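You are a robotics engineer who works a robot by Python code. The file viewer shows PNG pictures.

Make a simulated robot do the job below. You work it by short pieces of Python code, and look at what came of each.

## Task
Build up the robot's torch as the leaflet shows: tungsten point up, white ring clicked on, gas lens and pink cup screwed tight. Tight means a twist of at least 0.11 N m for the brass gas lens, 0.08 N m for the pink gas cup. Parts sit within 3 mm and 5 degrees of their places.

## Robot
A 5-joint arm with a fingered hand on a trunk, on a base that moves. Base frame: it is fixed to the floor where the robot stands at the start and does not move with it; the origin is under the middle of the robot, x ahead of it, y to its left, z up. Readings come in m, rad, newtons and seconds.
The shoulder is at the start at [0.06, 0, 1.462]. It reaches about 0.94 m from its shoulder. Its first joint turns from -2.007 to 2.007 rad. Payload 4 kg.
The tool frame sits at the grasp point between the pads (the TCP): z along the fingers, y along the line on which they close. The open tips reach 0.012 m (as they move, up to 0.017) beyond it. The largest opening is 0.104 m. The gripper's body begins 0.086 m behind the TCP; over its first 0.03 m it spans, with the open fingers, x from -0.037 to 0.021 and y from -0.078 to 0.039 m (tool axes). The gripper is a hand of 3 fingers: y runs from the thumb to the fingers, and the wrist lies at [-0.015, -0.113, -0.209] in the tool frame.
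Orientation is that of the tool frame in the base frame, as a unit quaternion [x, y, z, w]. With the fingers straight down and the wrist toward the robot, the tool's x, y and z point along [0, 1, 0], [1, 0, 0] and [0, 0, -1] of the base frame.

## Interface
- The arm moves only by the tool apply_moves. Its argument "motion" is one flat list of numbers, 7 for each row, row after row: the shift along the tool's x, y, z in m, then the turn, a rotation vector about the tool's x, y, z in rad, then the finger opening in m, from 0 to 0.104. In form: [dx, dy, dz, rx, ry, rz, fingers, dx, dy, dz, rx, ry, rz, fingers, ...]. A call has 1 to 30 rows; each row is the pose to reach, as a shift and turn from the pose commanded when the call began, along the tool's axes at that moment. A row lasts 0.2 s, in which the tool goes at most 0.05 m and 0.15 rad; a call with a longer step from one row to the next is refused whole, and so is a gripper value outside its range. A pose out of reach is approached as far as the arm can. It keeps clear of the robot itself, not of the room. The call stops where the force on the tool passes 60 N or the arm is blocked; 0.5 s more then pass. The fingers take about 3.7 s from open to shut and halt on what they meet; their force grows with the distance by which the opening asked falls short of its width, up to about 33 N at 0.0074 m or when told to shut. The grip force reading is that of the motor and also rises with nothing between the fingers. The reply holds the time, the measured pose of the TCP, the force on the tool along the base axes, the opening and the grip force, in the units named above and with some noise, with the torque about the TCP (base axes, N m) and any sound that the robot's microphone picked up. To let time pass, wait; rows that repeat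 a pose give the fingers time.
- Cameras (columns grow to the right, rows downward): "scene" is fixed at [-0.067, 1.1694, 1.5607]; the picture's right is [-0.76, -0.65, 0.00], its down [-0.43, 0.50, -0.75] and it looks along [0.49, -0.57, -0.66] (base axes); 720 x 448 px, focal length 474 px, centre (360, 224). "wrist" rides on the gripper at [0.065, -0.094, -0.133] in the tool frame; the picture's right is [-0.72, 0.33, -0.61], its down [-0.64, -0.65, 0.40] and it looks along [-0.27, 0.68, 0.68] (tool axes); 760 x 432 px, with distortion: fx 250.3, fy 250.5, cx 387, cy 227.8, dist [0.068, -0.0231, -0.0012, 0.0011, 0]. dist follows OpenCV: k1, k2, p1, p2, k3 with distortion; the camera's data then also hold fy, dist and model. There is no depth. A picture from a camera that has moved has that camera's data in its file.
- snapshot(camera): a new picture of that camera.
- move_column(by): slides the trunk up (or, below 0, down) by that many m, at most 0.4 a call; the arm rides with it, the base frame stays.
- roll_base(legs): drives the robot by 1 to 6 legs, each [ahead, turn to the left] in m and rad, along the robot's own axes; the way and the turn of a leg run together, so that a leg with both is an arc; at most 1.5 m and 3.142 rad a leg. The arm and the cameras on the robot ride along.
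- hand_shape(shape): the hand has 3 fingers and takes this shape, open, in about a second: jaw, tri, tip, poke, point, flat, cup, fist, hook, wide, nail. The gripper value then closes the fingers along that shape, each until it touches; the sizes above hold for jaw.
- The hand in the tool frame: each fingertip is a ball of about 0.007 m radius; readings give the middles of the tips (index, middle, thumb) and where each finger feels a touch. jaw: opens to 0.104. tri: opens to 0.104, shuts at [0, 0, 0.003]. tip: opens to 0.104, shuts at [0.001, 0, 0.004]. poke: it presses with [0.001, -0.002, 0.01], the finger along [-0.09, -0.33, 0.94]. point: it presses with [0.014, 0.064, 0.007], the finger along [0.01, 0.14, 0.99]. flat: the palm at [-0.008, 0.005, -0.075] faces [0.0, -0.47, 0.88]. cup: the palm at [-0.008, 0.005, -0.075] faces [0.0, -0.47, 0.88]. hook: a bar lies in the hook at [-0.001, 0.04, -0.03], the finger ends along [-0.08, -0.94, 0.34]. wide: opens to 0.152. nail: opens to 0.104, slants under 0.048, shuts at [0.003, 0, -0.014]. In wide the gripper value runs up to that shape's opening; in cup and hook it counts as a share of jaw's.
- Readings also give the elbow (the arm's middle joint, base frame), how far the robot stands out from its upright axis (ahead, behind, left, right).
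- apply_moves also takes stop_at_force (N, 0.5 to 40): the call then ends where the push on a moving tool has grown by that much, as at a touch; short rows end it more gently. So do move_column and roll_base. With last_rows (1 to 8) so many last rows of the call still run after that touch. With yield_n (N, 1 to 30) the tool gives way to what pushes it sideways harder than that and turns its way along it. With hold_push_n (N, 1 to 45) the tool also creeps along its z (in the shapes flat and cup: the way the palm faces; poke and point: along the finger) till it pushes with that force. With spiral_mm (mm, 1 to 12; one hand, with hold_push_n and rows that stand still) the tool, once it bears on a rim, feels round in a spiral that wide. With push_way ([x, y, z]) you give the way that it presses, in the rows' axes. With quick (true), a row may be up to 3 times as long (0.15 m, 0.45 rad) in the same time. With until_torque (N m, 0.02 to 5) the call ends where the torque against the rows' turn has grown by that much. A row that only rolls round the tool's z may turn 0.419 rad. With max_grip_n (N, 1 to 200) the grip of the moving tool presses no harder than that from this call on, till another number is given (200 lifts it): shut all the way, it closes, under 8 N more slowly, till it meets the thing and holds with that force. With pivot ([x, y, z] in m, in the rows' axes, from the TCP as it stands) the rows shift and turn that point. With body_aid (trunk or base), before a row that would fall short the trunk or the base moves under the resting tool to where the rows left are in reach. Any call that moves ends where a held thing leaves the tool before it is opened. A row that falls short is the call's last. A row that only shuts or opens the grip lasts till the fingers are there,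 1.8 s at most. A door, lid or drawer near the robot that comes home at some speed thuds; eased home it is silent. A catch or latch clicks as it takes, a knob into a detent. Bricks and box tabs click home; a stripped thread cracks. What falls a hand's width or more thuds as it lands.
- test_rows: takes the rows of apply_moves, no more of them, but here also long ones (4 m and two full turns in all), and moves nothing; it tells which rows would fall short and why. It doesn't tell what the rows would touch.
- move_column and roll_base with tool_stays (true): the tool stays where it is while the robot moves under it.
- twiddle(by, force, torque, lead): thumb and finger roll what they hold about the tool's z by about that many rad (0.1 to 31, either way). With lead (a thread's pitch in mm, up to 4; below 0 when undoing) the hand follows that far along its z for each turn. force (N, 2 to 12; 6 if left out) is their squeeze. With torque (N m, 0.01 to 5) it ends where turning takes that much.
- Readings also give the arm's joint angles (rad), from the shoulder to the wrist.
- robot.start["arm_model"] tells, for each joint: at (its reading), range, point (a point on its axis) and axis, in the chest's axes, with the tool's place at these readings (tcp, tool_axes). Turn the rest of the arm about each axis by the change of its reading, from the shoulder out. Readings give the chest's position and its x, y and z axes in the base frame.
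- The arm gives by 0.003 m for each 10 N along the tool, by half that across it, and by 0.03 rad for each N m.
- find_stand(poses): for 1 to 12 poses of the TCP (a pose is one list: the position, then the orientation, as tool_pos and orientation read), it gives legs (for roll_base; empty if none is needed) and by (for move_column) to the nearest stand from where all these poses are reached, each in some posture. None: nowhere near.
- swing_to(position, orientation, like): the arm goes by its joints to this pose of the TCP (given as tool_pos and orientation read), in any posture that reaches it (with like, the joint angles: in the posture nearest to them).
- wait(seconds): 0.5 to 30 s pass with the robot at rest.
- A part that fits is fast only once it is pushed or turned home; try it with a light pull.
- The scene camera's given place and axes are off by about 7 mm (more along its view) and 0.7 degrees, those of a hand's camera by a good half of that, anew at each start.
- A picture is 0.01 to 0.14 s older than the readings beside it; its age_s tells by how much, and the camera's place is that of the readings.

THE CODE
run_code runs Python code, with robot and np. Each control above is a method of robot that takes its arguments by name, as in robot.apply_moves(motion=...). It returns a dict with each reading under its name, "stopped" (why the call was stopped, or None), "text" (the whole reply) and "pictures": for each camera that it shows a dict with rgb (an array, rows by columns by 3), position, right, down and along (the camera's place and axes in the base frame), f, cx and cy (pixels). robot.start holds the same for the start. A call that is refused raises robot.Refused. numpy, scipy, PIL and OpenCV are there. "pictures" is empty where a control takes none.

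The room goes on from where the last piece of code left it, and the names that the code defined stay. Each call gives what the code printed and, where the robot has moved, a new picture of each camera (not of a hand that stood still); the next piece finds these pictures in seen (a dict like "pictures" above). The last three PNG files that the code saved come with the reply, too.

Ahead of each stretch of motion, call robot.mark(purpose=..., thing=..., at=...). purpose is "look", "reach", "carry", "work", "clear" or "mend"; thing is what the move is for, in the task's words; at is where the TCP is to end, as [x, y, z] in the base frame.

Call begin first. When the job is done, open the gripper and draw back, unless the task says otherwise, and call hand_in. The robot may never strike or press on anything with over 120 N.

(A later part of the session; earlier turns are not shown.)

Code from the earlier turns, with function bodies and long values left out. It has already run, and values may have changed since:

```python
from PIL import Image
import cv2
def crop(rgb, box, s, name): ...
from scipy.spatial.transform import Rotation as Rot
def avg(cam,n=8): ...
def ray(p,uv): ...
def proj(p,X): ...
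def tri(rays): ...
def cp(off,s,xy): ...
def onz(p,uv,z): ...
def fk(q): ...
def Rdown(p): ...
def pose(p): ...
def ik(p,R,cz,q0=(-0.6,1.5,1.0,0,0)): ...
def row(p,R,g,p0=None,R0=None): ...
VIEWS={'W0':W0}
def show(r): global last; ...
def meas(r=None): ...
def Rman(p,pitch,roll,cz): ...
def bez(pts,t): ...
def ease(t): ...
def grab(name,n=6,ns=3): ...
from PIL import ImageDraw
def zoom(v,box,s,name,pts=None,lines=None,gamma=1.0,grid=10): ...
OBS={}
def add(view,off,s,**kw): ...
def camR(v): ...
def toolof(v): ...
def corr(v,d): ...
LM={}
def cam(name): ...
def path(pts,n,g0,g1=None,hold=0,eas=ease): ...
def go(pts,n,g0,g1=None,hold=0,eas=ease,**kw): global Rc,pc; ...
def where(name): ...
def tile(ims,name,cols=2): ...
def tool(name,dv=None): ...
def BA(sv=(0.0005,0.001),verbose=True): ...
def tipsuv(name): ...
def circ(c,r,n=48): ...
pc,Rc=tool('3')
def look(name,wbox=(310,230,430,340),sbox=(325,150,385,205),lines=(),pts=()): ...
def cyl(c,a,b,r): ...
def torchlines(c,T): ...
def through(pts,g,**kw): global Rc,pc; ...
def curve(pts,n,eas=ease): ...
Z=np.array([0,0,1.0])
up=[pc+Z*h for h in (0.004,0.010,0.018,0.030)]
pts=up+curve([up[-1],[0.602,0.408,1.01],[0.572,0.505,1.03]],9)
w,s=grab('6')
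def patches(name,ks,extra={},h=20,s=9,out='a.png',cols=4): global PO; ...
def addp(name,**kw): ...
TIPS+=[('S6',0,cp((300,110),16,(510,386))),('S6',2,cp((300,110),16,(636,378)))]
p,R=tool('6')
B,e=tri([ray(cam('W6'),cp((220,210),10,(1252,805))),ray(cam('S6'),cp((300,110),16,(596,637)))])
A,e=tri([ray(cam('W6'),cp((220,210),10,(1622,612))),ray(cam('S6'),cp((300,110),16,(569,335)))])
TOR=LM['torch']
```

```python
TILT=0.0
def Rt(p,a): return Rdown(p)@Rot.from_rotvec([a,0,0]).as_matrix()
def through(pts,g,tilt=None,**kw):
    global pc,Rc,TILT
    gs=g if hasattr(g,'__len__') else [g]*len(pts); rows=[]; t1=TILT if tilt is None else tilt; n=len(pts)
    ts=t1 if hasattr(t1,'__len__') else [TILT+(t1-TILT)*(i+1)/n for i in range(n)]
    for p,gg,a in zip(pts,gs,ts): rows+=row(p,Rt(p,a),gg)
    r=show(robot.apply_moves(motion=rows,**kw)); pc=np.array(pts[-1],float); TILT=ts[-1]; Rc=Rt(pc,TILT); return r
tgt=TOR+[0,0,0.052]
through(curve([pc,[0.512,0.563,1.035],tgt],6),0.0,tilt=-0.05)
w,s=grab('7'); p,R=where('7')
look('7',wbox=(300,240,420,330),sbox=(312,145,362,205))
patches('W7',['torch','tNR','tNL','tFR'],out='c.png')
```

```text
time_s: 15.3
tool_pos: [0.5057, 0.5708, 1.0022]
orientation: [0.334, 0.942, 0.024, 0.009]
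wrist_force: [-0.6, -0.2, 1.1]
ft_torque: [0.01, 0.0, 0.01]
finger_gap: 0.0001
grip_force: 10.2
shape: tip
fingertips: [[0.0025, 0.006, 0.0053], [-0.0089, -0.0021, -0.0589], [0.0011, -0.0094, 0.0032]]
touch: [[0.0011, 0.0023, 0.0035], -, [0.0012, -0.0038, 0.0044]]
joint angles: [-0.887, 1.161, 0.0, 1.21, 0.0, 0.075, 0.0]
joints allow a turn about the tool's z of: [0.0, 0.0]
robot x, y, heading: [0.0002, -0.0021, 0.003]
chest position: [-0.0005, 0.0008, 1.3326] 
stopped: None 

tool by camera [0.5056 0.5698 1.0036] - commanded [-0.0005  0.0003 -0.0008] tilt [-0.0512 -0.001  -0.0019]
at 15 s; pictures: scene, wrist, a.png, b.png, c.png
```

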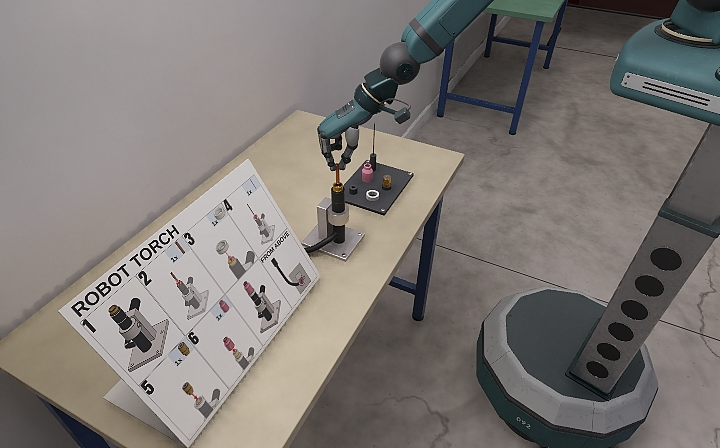

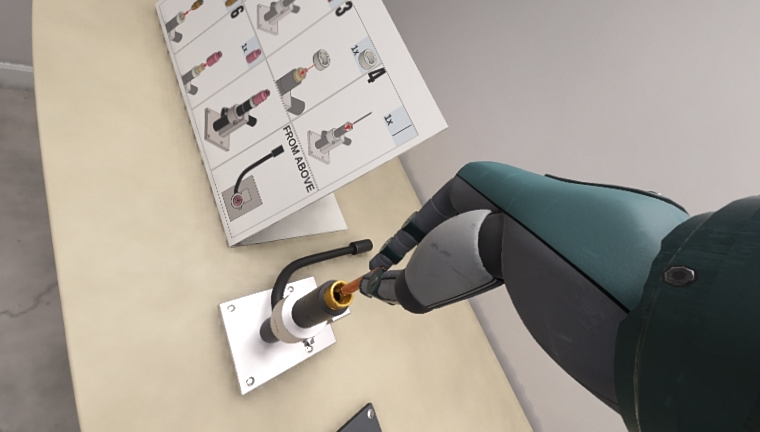

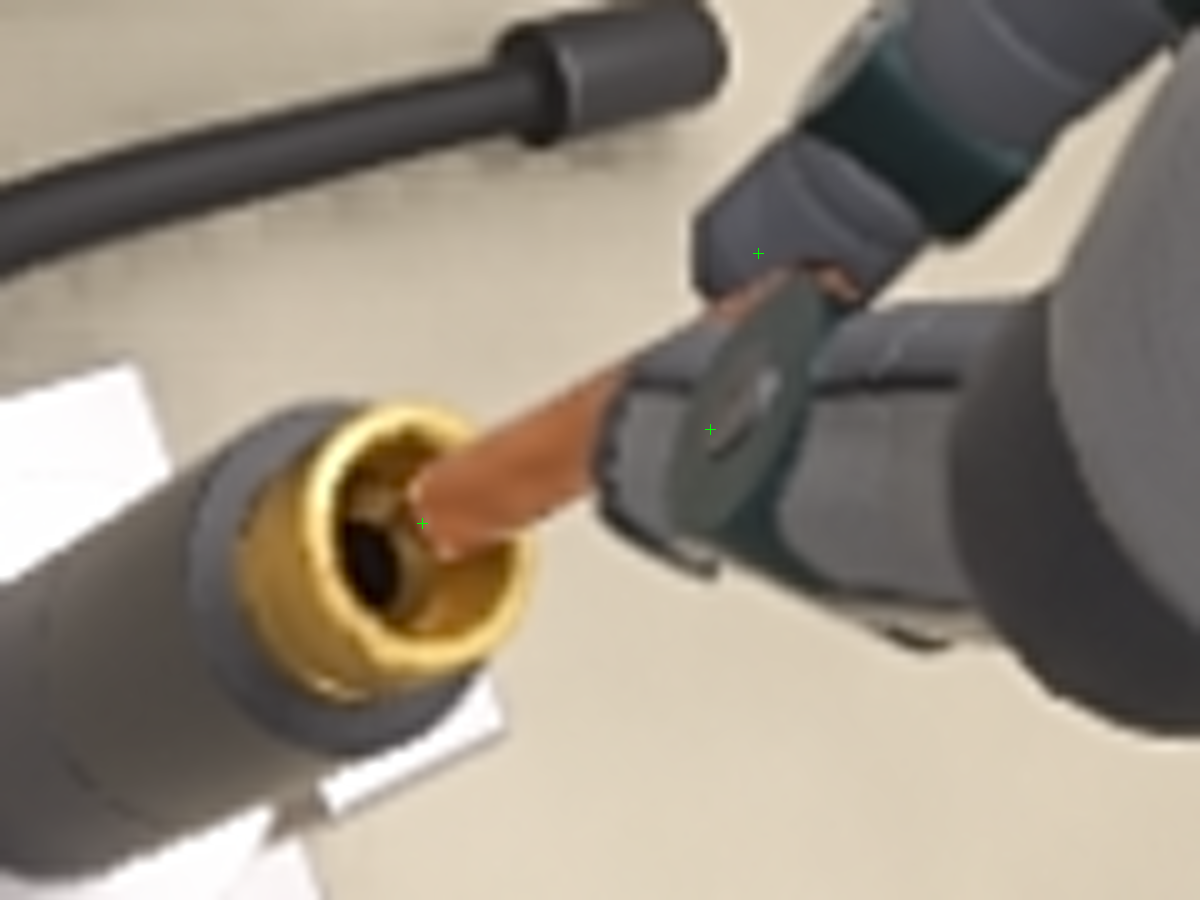

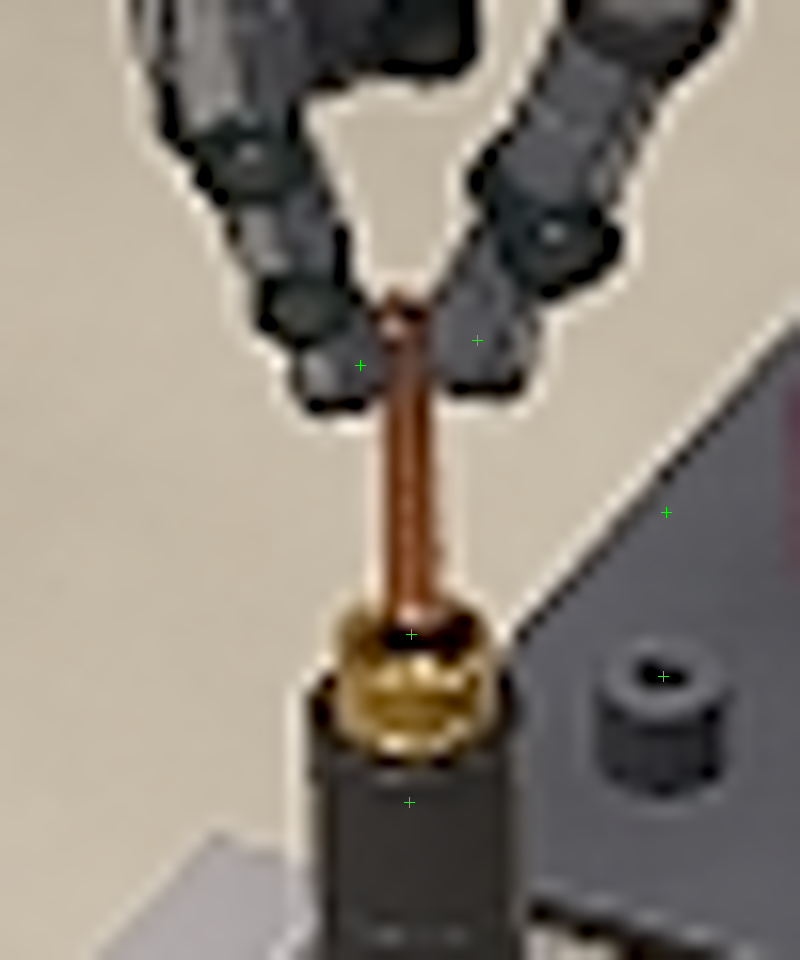

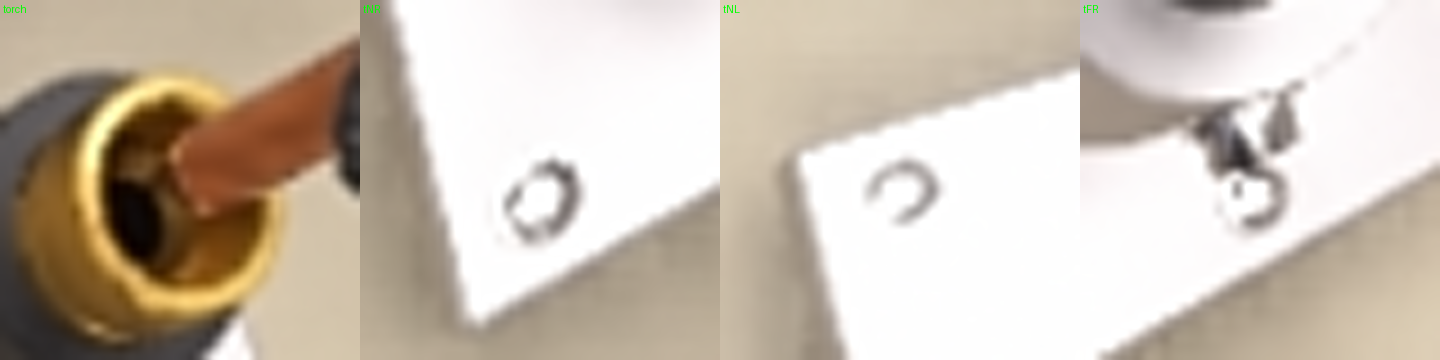

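```python
addp('W7',torch=(179,195),tNR=(542,201),tNL=(903,191),tFR=(1255,196))
import io,contextlib
def qBA():
    with contextlib.redirect_stdout(io.StringIO()) as f: BA(sv=(0.0008,0.002))
    o=f.getvalue().split('\n'); print('\n'.join(l for l in o if l.startswith((list(OBS)[-1]+' ','cost','torch','W '))))
qBA(); TOR=LM['torch']
p,R=tool('7'); print(p)
B,e=tri([ray(cam('W7'),cp((300,240),10,(452,505))),ray(cam('S7'),cp((312,145),16,(412,612)))]); print('bottom',R.T@(B-p),e,'off',B-TOR, Rdown(p).T@(B-TOR))
# leaflet plane
cs=cam('S0'); c7=cam('W7')
TR=tri([ray(cs,(248.3,158.8)),ray(c7,(448,127))])[0]; BR=tri([ray(cs,(320,276)),ray(c7,(230,246))])[0]; BL=onz(cs,(188.5,447.5),BR[2]); print(TR,BR,BL)
def rect(c,out):
    u,v=np.meshgrid(np.linspace(0,1,1500),np.linspace(1,0,1060))
    X=BL+u[...,None]*(BR-BL)+v[...,None]*(TR-BR); uv=(proj(c,X.reshape(-1,3))-0.5).reshape(1060,1500,2).astype(np.float32)
    Image.fromarray(np.clip(cv2.remap(c['rgb'].astype(np.float32),uv[...,0],uv[...,1],cv2.INTER_CUBIC),0,255).astype(np.uint8)).save(out)
rect(c7,'a.png')
```

```text
W7 torch(-0.0,0.0) tNR(0.0,-0.1) tNL(-0.1,0.0) tFR(0.1,0.0) dv [ 0.0001 -0.0004  0.0001  0.0011  0.0004 -0.0004]
cost 33.197377198406485
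W [ 0.0004  0.0042 -0.0012  0.0012  0.0024 -0.0003] +- [0.0006 0.0006 0.0008 0.002  0.0022 0.0016]
torch [0.5061 0.5692 0.9524] +- [0.0008 0.0007 0.0009]
[0.5058 0.5704 1.0039]
bottom [ 0.     -0.0026  0.0464] [0.0006, 0.0006] off [-0.0005  0.001   0.005 ] [ 0.001   0.0004 -0.005 ]
[0.6064 0.7138 1.0457] [0.4614 0.6793 0.7867] [0.3596 1.0834 0.7867]
at 15 s; pictures: a.png
```

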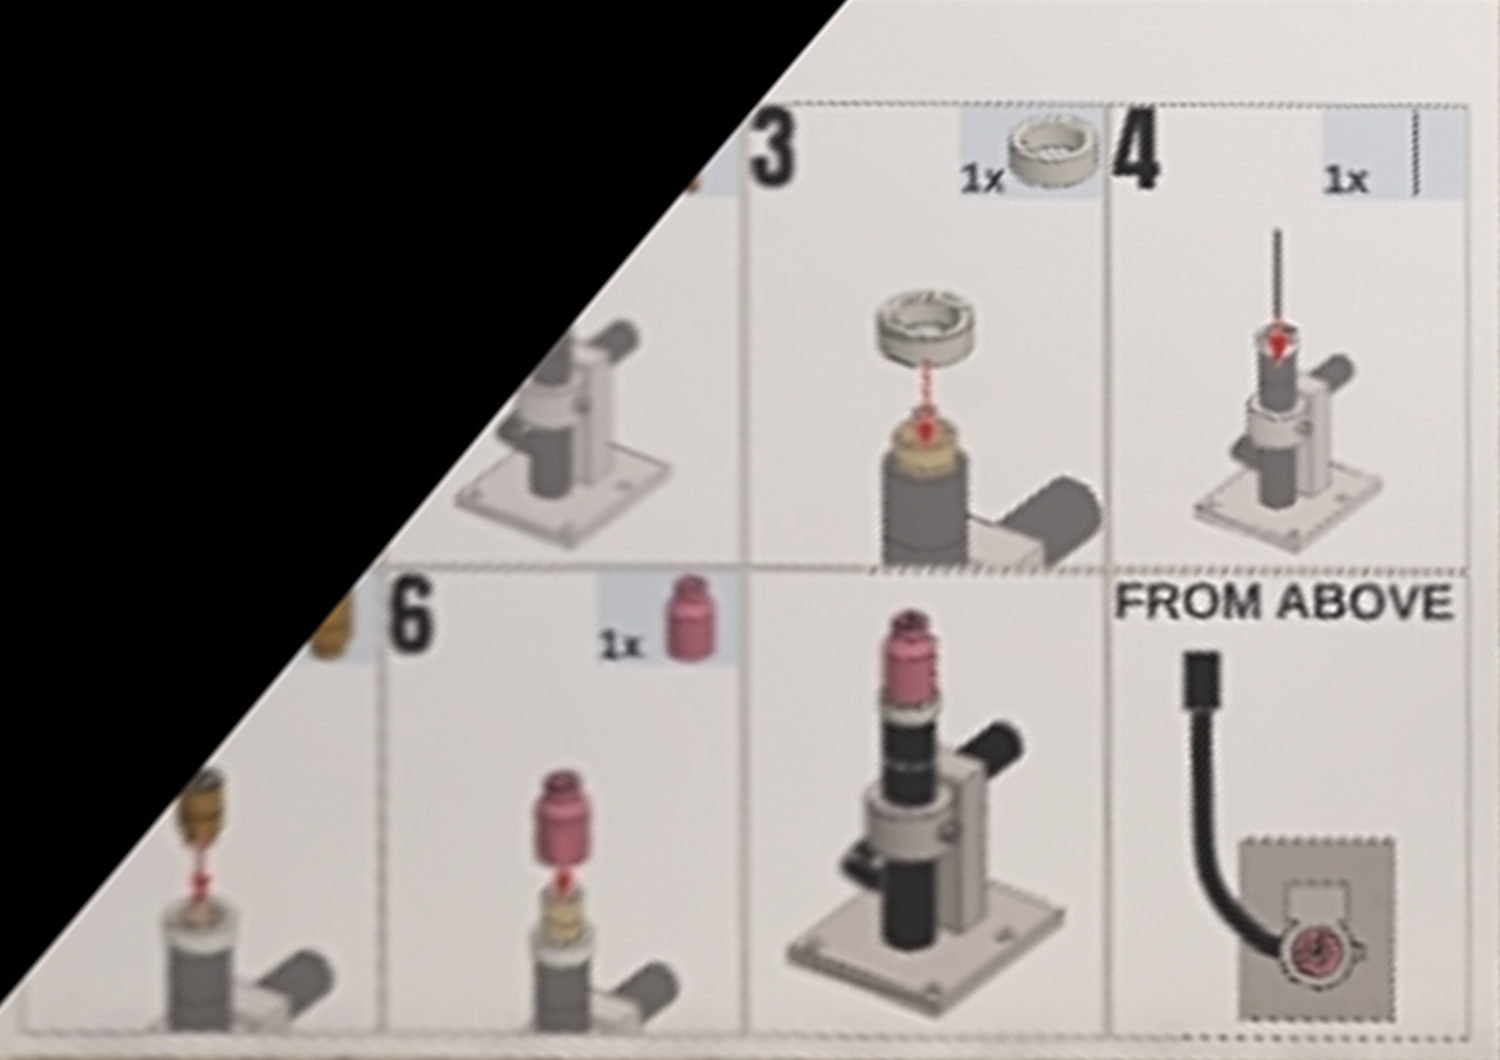

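```python
b=pc+[0.0006,-0.0010,0]
through([b-Z*h for h in (0.004,0.008,0.012,0.016,0.020,0.025,0.030,0.035,0.0385)],0.0,stop_at_force=4)
w,s=grab('8'); p,R=where('8')
look('8',wbox=(310,230,430,320),sbox=(312,155,362,215))
```

```text
time_s: 17.6
tool_pos: [0.5067, 0.5692, 0.9649]
orientation: [0.336, 0.942, 0.025, 0.01]
wrist_force: [0.4, 0.6, -0.5]
ft_torque: [-0.01, -0.05, -0.01]
finger_gap: 0.0001
grip_force: 10.2
shape: tip
fingertips: [[0.0029, 0.0077, 0.0048], [-0.0089, -0.0021, -0.0589], [0.0011, -0.0094, 0.0032]]
touch: [[0.0008, 0.003, 0.0047], -, [0.0014, -0.0035, 0.0027]]
joint angles: [-0.885, 1.244, 0.0, 1.164, 0.0, 0.035, -0.002]
joints allow a turn about the tool's z of: [0.0, 0.0]
robot x, y, heading: [0.0002, -0.0021, 0.003]
chest position: [-0.0005, 0.0009, 1.3326] 
stopped: None 

tool by camera [0.5055 0.5692 0.9662] - commanded [-0.0013  0.0007  0.0002] tilt [-0.0555 -0.001  -0.0012]
at 18 s; pictures: scene, wrist, a.png, b.png
```

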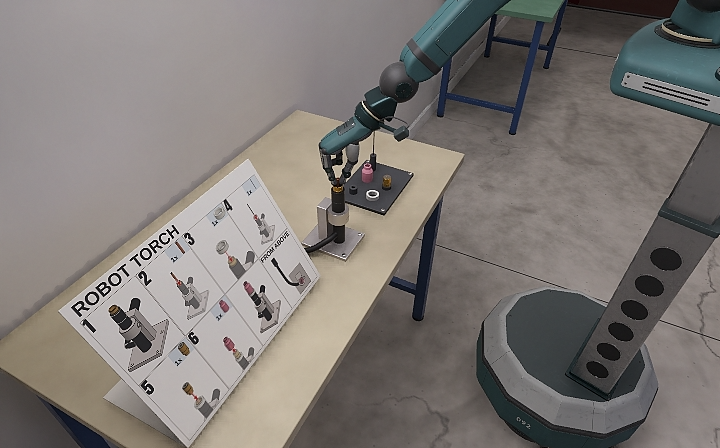

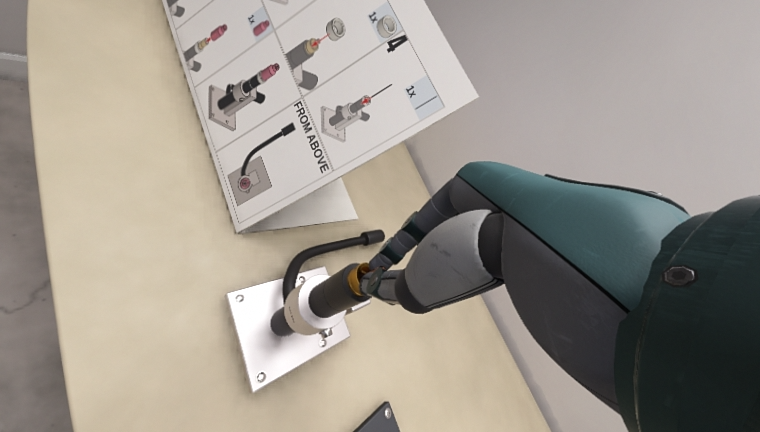

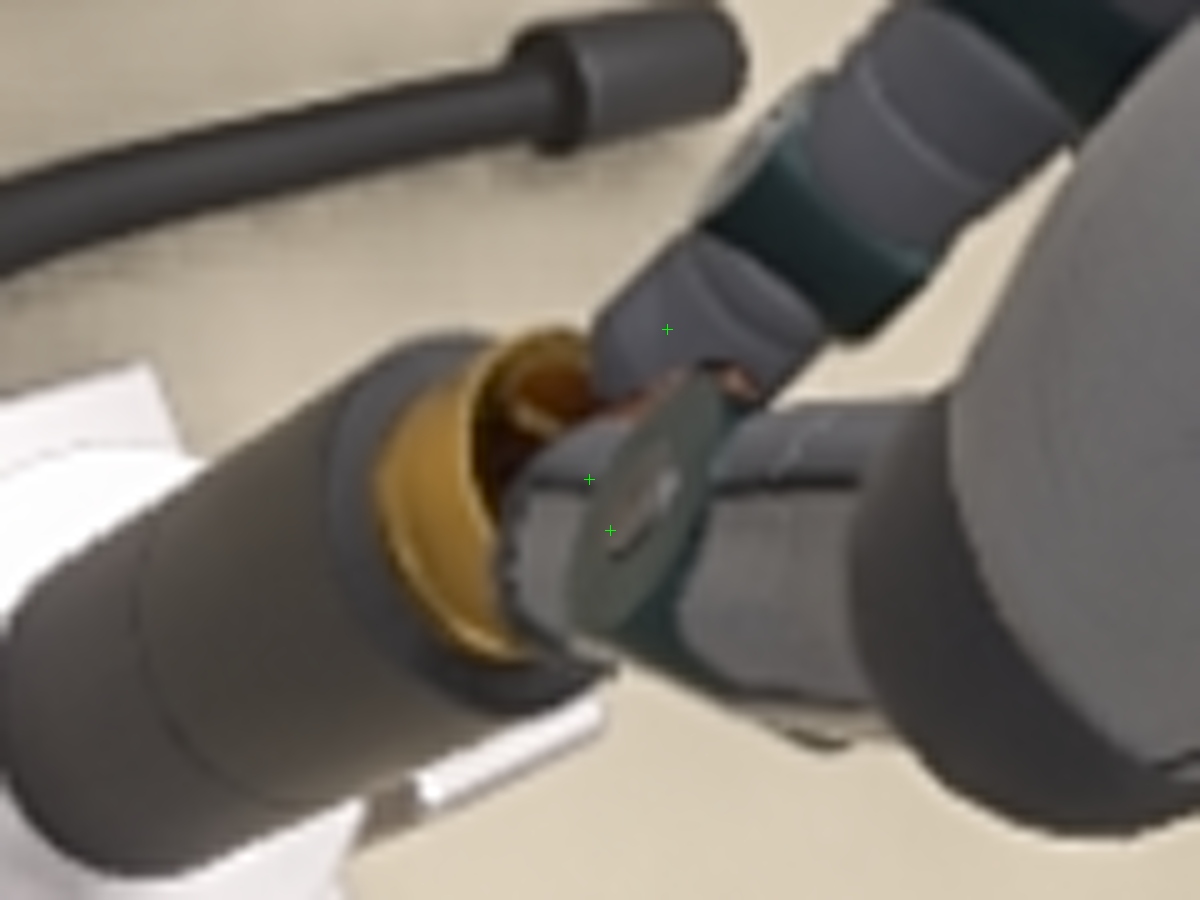

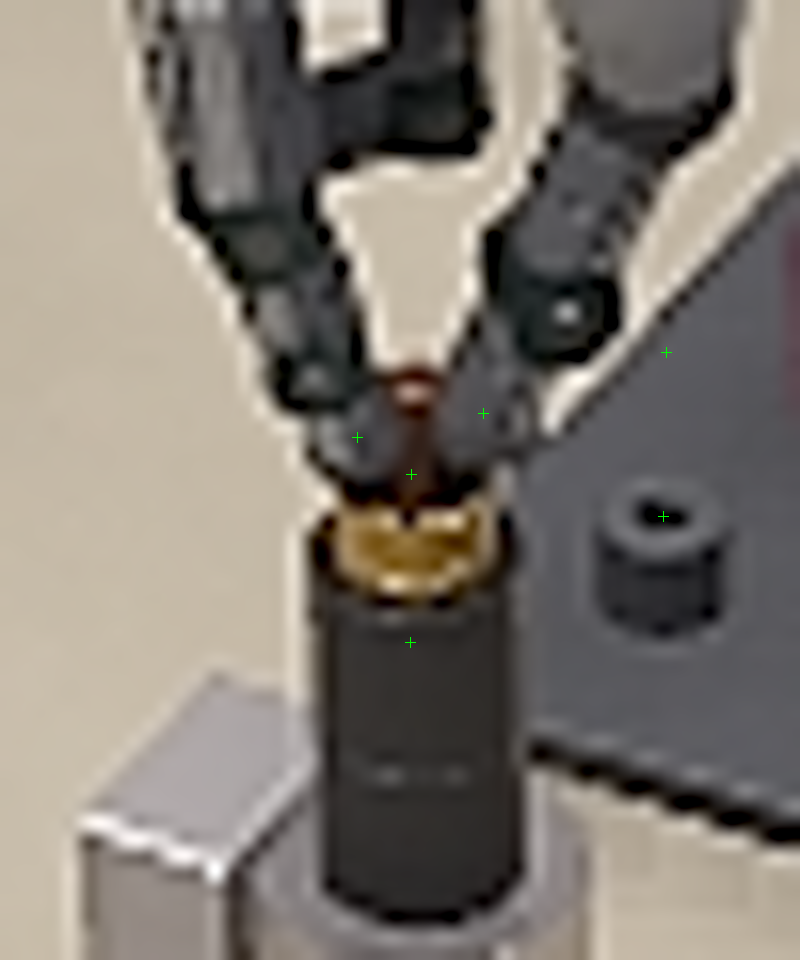

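```python
robot.mark(purpose='clear',thing='copper collet',at=[0.507,0.568,0.995])
b=pc.copy()
through([b,b+Z*0.006,b+Z*0.018,b+Z*0.028],[0.018,0.022,0.027,0.032],tilt=[-0.05,-0.04,-0.015,0.003])
w,s=grab('9'); p,R=where('9')
look('9',wbox=(300,240,420,330),sbox=(312,155,362,215))
patches('W9',['torch','tNR','tNL','tFR'],out='c.png')
```

```text
time_s: 19.7
tool_pos: [0.506, 0.5702, 0.9914]
orientation: [0.336, 0.942, 0.001, -0.001]
wrist_force: [0.0, -0.2, 0.0]
ft_torque: [-0.02, 0.01, 0.0]
finger_gap: 0.0314
grip_force: 0.1
shape: tip
fingertips: [[0.0008, 0.024, 0.004], [-0.0079, -0.0043, -0.0468], [0.0001, -0.0236, 0.0034]]
joint angles: [-0.887, 1.196, 0.0, 1.148, 0.0, 0.15, 0.002]
joints allow a turn about the tool's z of: [0.0, 0.0]
robot x, y, heading: [0.0002, -0.0021, 0.003]
chest position: [-0.0006, 0.0009, 1.3326] 
stopped: None 

tool by camera [0.5058 0.5685 0.9928] - commanded [-0.0009 -0.0001 -0.0011] tilt [-0.0033  0.0013 -0.0006]
at 20 s; pictures: scene, wrist, a.png, b.png, c.png
```

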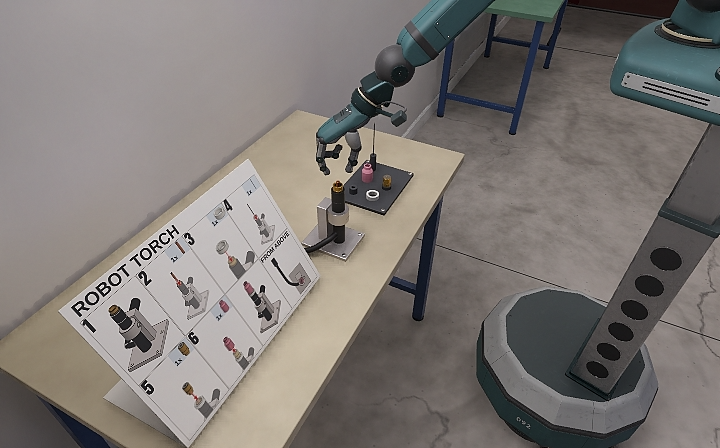

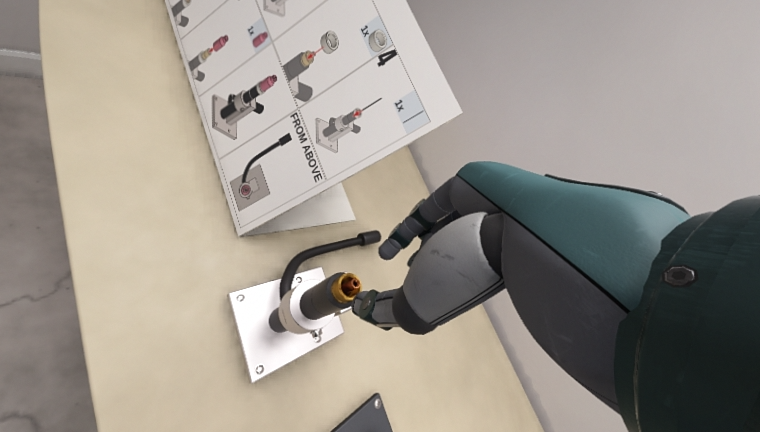

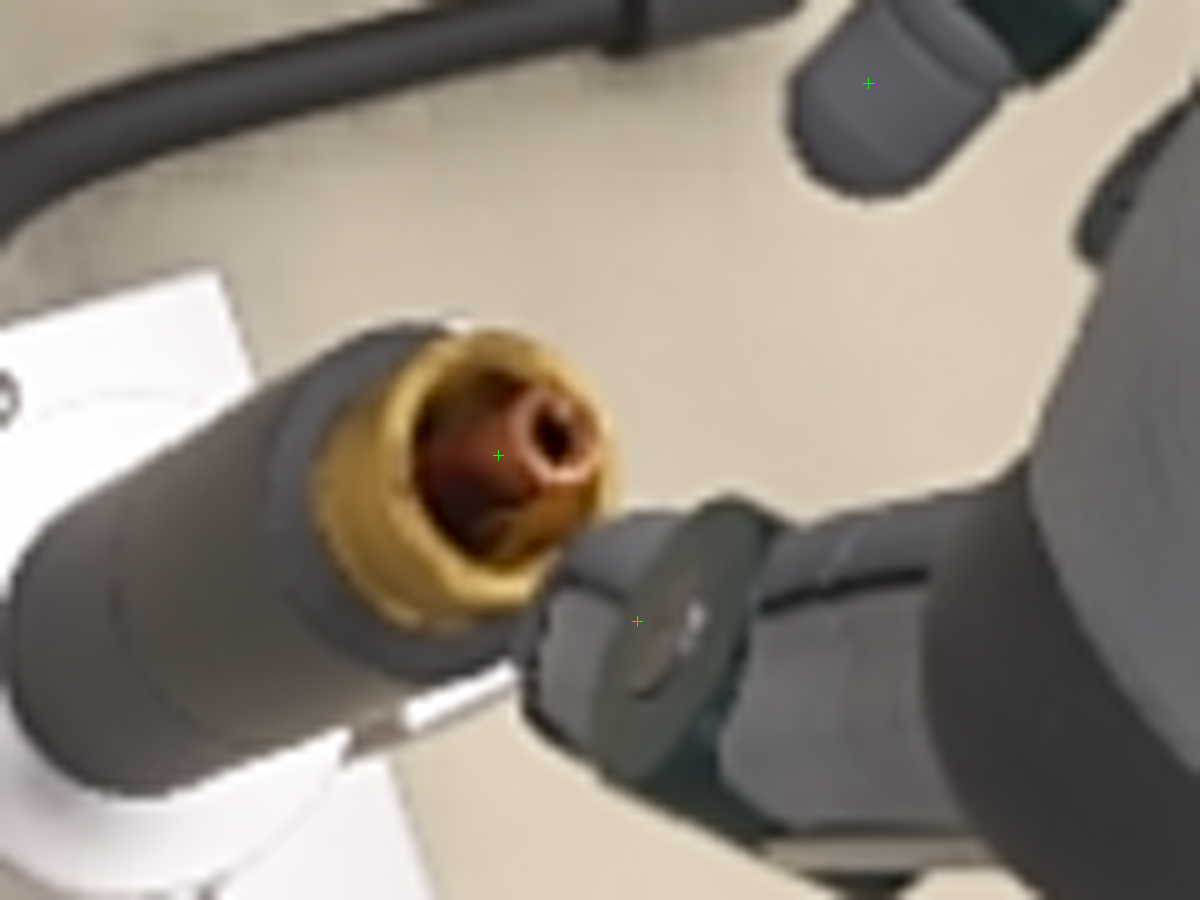

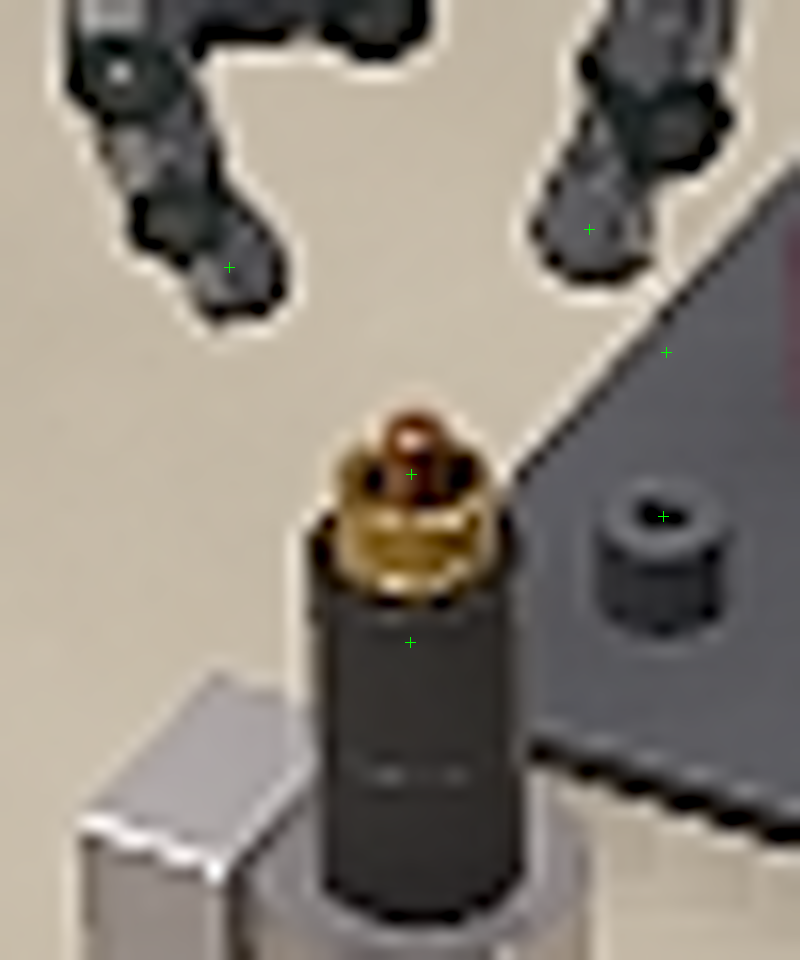

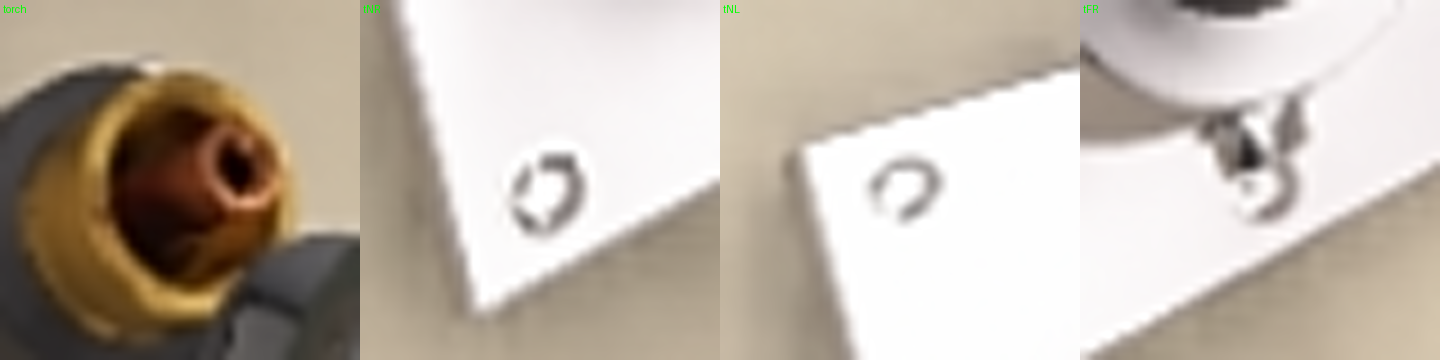

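```python
addp('W9',torch=(187,196),tNR=(548,193),tNL=(905,188),tFR=(1269,190))
add('W9',(300,240),10,col2=(552,434)); add('S0',(312,155),16,col2=(414,430))
TIPS+=[('S9',0,cp((312,155),16,(236,270))),('S9',2,cp((312,155),16,(590,229))),('W9',0,cp((300,240),10,(873,110)))]
qBA(); TOR=LM['torch']; print(LM['col2']-TOR, tool('9')[0])
RING=LM['ring'].copy()
robot.mark(purpose='reach',thing='white ring',at=[0.550,0.391,0.804])
t=np.array([RING[0]+0.0003,RING[1]-0.0006,0.808])
pts=curve([pc,[0.545,0.44,1.01],t+Z*0.13,t],12)
through(pts,list(np.linspace(0.035,0.046,4))+[0.046]*8)
w,s=grab('10'); p,R=where('10')
look('10',wbox=(310,220,430,330),sbox=(345,165,405,215))
patches('W10',['ring','sNL','sFL','chold','lens','tNR','tFR','cup'],h=28,s=7,out='c.png')
```

```text
W9 torch(0.1,-0.1) tNR(-0.0,0.2) tNL(0.1,-0.0) tFR(-0.1,-0.1) col2(-0.1,0.0) dv [ 0.     -0.0006 -0.0002  0.0003 -0.0001 -0.0001]
cost 37.98271482922582
W [ 0.0003  0.0039 -0.0011  0.0012  0.0024 -0.0005] +- [0.0005 0.0006 0.0007 0.0019 0.0021 0.0015]
torch [0.5061 0.5693 0.9523] +- [0.0007 0.0006 0.0008]
[-0.0002  0.0004  0.0084] [0.5057 0.569  0.9932]
time_s: 22.5
tool_pos: [0.5505, 0.3945, 0.8049]
orientation: [0.443, 0.896, 0.0, 0.001]
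wrist_force: [-0.6, -0.6, 0.1]
ft_torque: [0.0, -0.01, 0.0]
finger_gap: 0.0454
grip_force: 0.0
shape: tip
fingertips: [[0.0, 0.0301, 0.0037], [-0.0079, -0.0043, -0.0468], [0.0004, -0.0313, 0.0027]]
joint angles: [-0.651, 1.48, 0.0, 1.258, 0.0, -0.244, -0.002]
joints allow a turn about the tool's z of: [0.0, 0.0]
robot x, y, heading: [0.0002, -0.0021, 0.003]
chest position: [-0.0004, 0.001, 1.3326] 
stopped: None 

tool by camera [0.5502 0.3919 0.8057] - commanded [-0.0002  0.0017 -0.0023] tilt [ 0.0008 -0.0011 -0.0032]
at 22 s; pictures: scene, wrist, a.png, b.png, c.png
```

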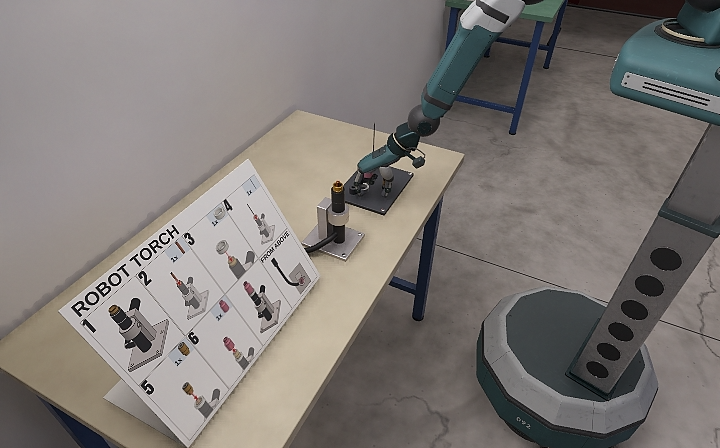

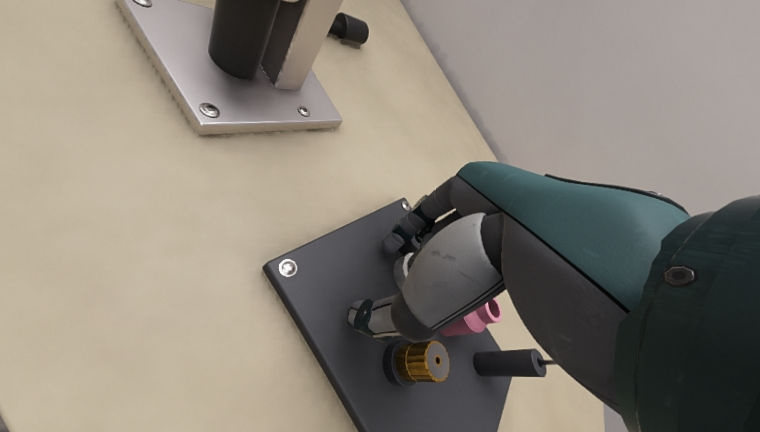

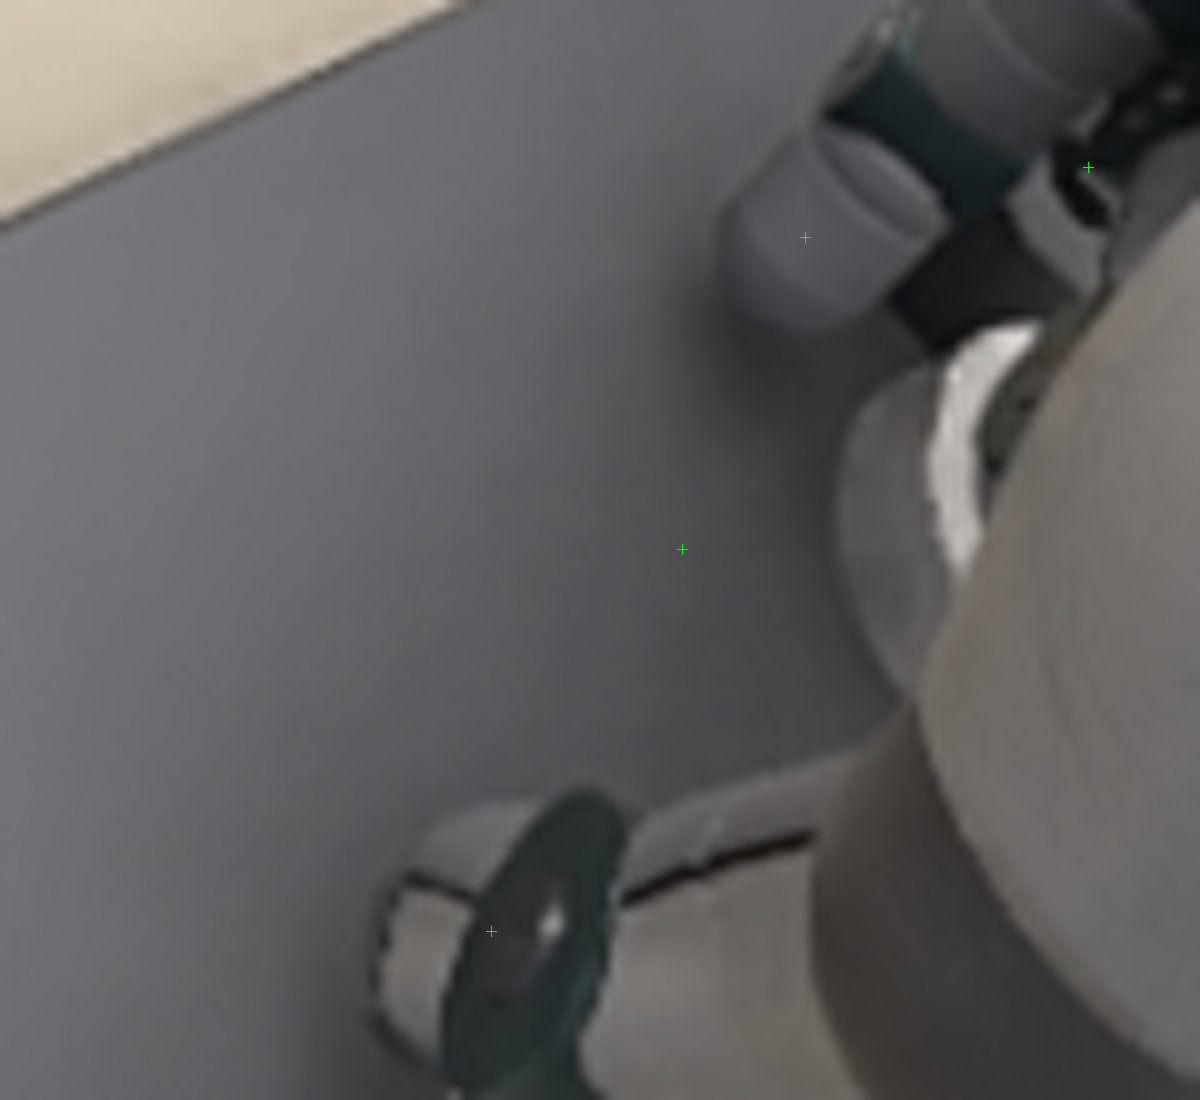

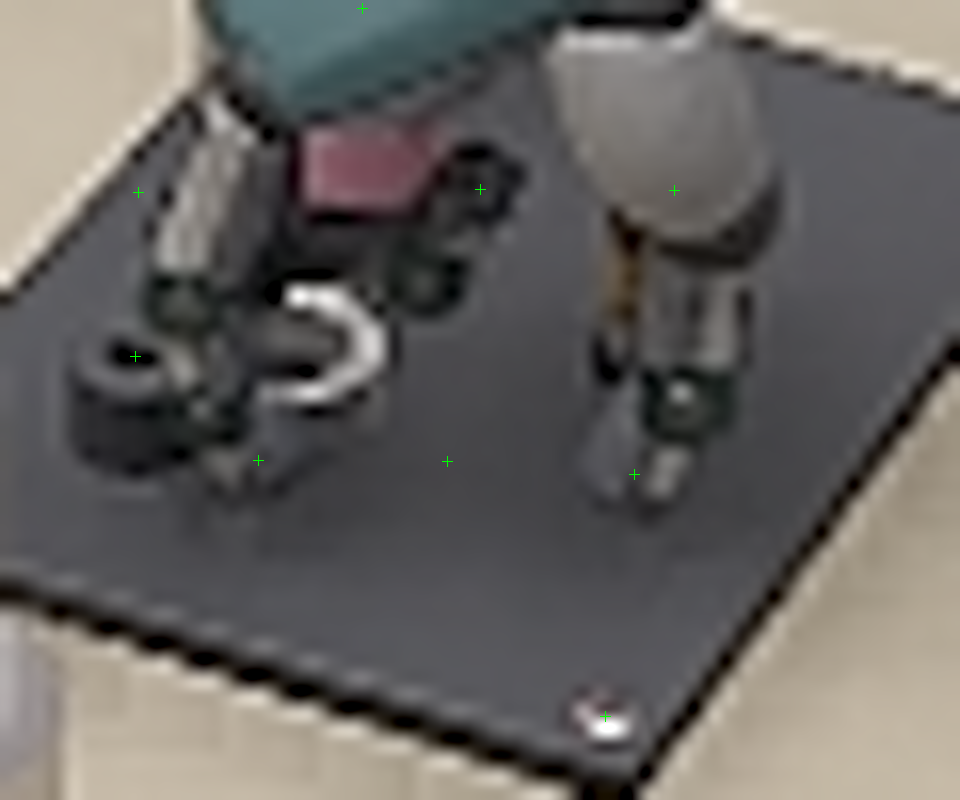

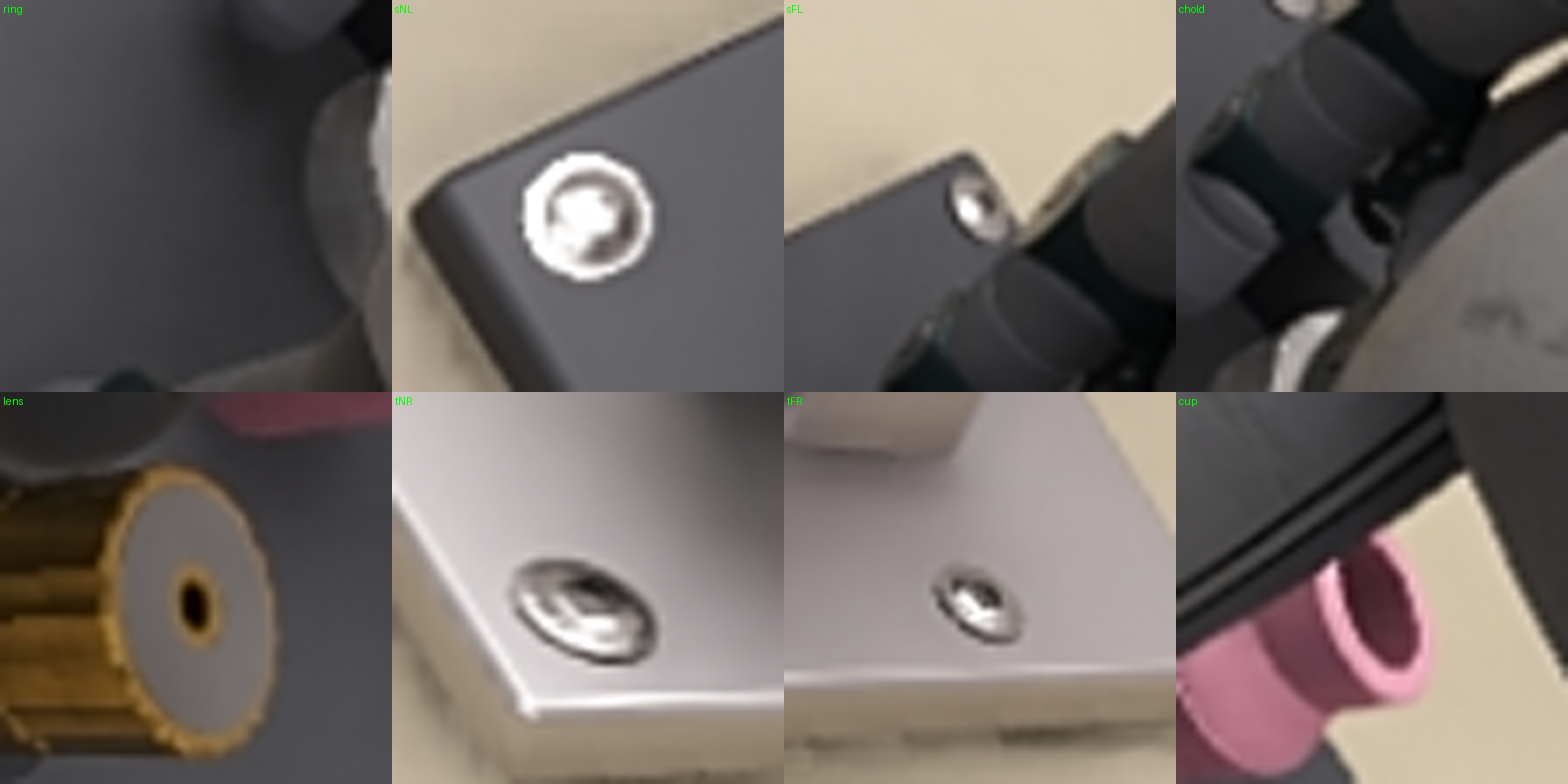

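```python
addp('W10',sNL=(588,217),sFL=(980,207),lens=(194,605),tNR=(585,610),tFR=(979,604))
qBA(); TOR=LM['torch']; print(tool('10')[0]); print(last['text'])
w2,s2=grab('10b'); print(np.abs(s2['rgb']-VIEWS['S10']['rgb']).max(), toolof(w2)[0])
R2=onz(cam('S10'),cp((345,165),16,(303,343)),RING[2]); print(R2,R2-RING)
def ringlines(c,T,ax=Z): return cyl(c,T,T-ax*0.011,0.0165)+cyl(c,T,T-ax*0.011,0.011)[:1]
tile([zoom(cam('W10'),(370,225,450,305),10,None,lines=ringlines(cam('W10'),R2),gamma=0.7),zoom(cam('S10'),(345,167,385,207),20,None,lines=ringlines(cam('S10'),R2),gamma=0.7)],'a.png')
for k in ('chold','cup','lens','whold'): print(k,LM[k],Rdown(R2).T@(LM[k]-R2))
```

```text
W10 sNL(-0.1,-0.1) sFL(-0.2,0.1) lens(0.1,-0.0) tNR(0.1,0.1) tFR(0.0,-0.1) dv [ 0.0003 -0.0009  0.0001  0.0005 -0.0001  0.0004]
cost 40.03114469891922
W [ 0.0004  0.0038 -0.001   0.0006  0.002  -0.0008] +- [0.0005 0.0005 0.0007 0.0018 0.002  0.0015]
torch [0.5061 0.5692 0.9521] +- [0.0007 0.0006 0.0008]
[0.5506 0.3927 0.8062]
time_s: 22.5
tool_pos: [0.5505, 0.3945, 0.8049]
orientation: [0.443, 0.896, 0.0, 0.001]
wrist_force: [-0.6, -0.6, 0.1]
ft_torque: [0.0, -0.01, 0.0]
finger_gap: 0.0454
grip_force: 0.0
shape: tip
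fingertips: [[0.0, 0.0301, 0.0037], [-0.0079, -0.0043, -0.0468], [0.0004, -0.0313, 0.0027]]
joint angles: [-0.651, 1.48, 0.0, 1.258, 0.0, -0.244, -0.002]
elbow: [0.3294, 0.2079, 1.3247]
joints allow a turn about the tool's z of: [0.0, 0.0]
trunk travel left (down, up): [-0.845, 0.145]
robot x, y, heading: [0.0002, -0.0021, 0.003]
stands out: [0.597, 0.286, 0.434, 0.326]
chest position: [-0.0004, 0.001, 1.3326]
chest axes: [[1.0, 0.0, -0.0002], [0.0, 1.0, -0.0004], [0.0002, 0.0004, 1.0]]
3.0 [0.5502 0.3919 0.8057]
[0.5885 0.3818 0.803 ] [ 0.0385 -0.009   0.    ]
chold [0.6023 0.4084 0.8083] [ 0.0142  0.0264 -0.0053]
cup [0.612  0.3396 0.8378] [-0.0481 -0.0046 -0.0348]
lens [0.5493 0.3337 0.827 ] [-0.0175 -0.0596 -0.024 ]
whold [0.6316 0.2927 0.8408] [-0.0978 -0.0149 -0.0378]
at 22 s; pictures: a.png
```

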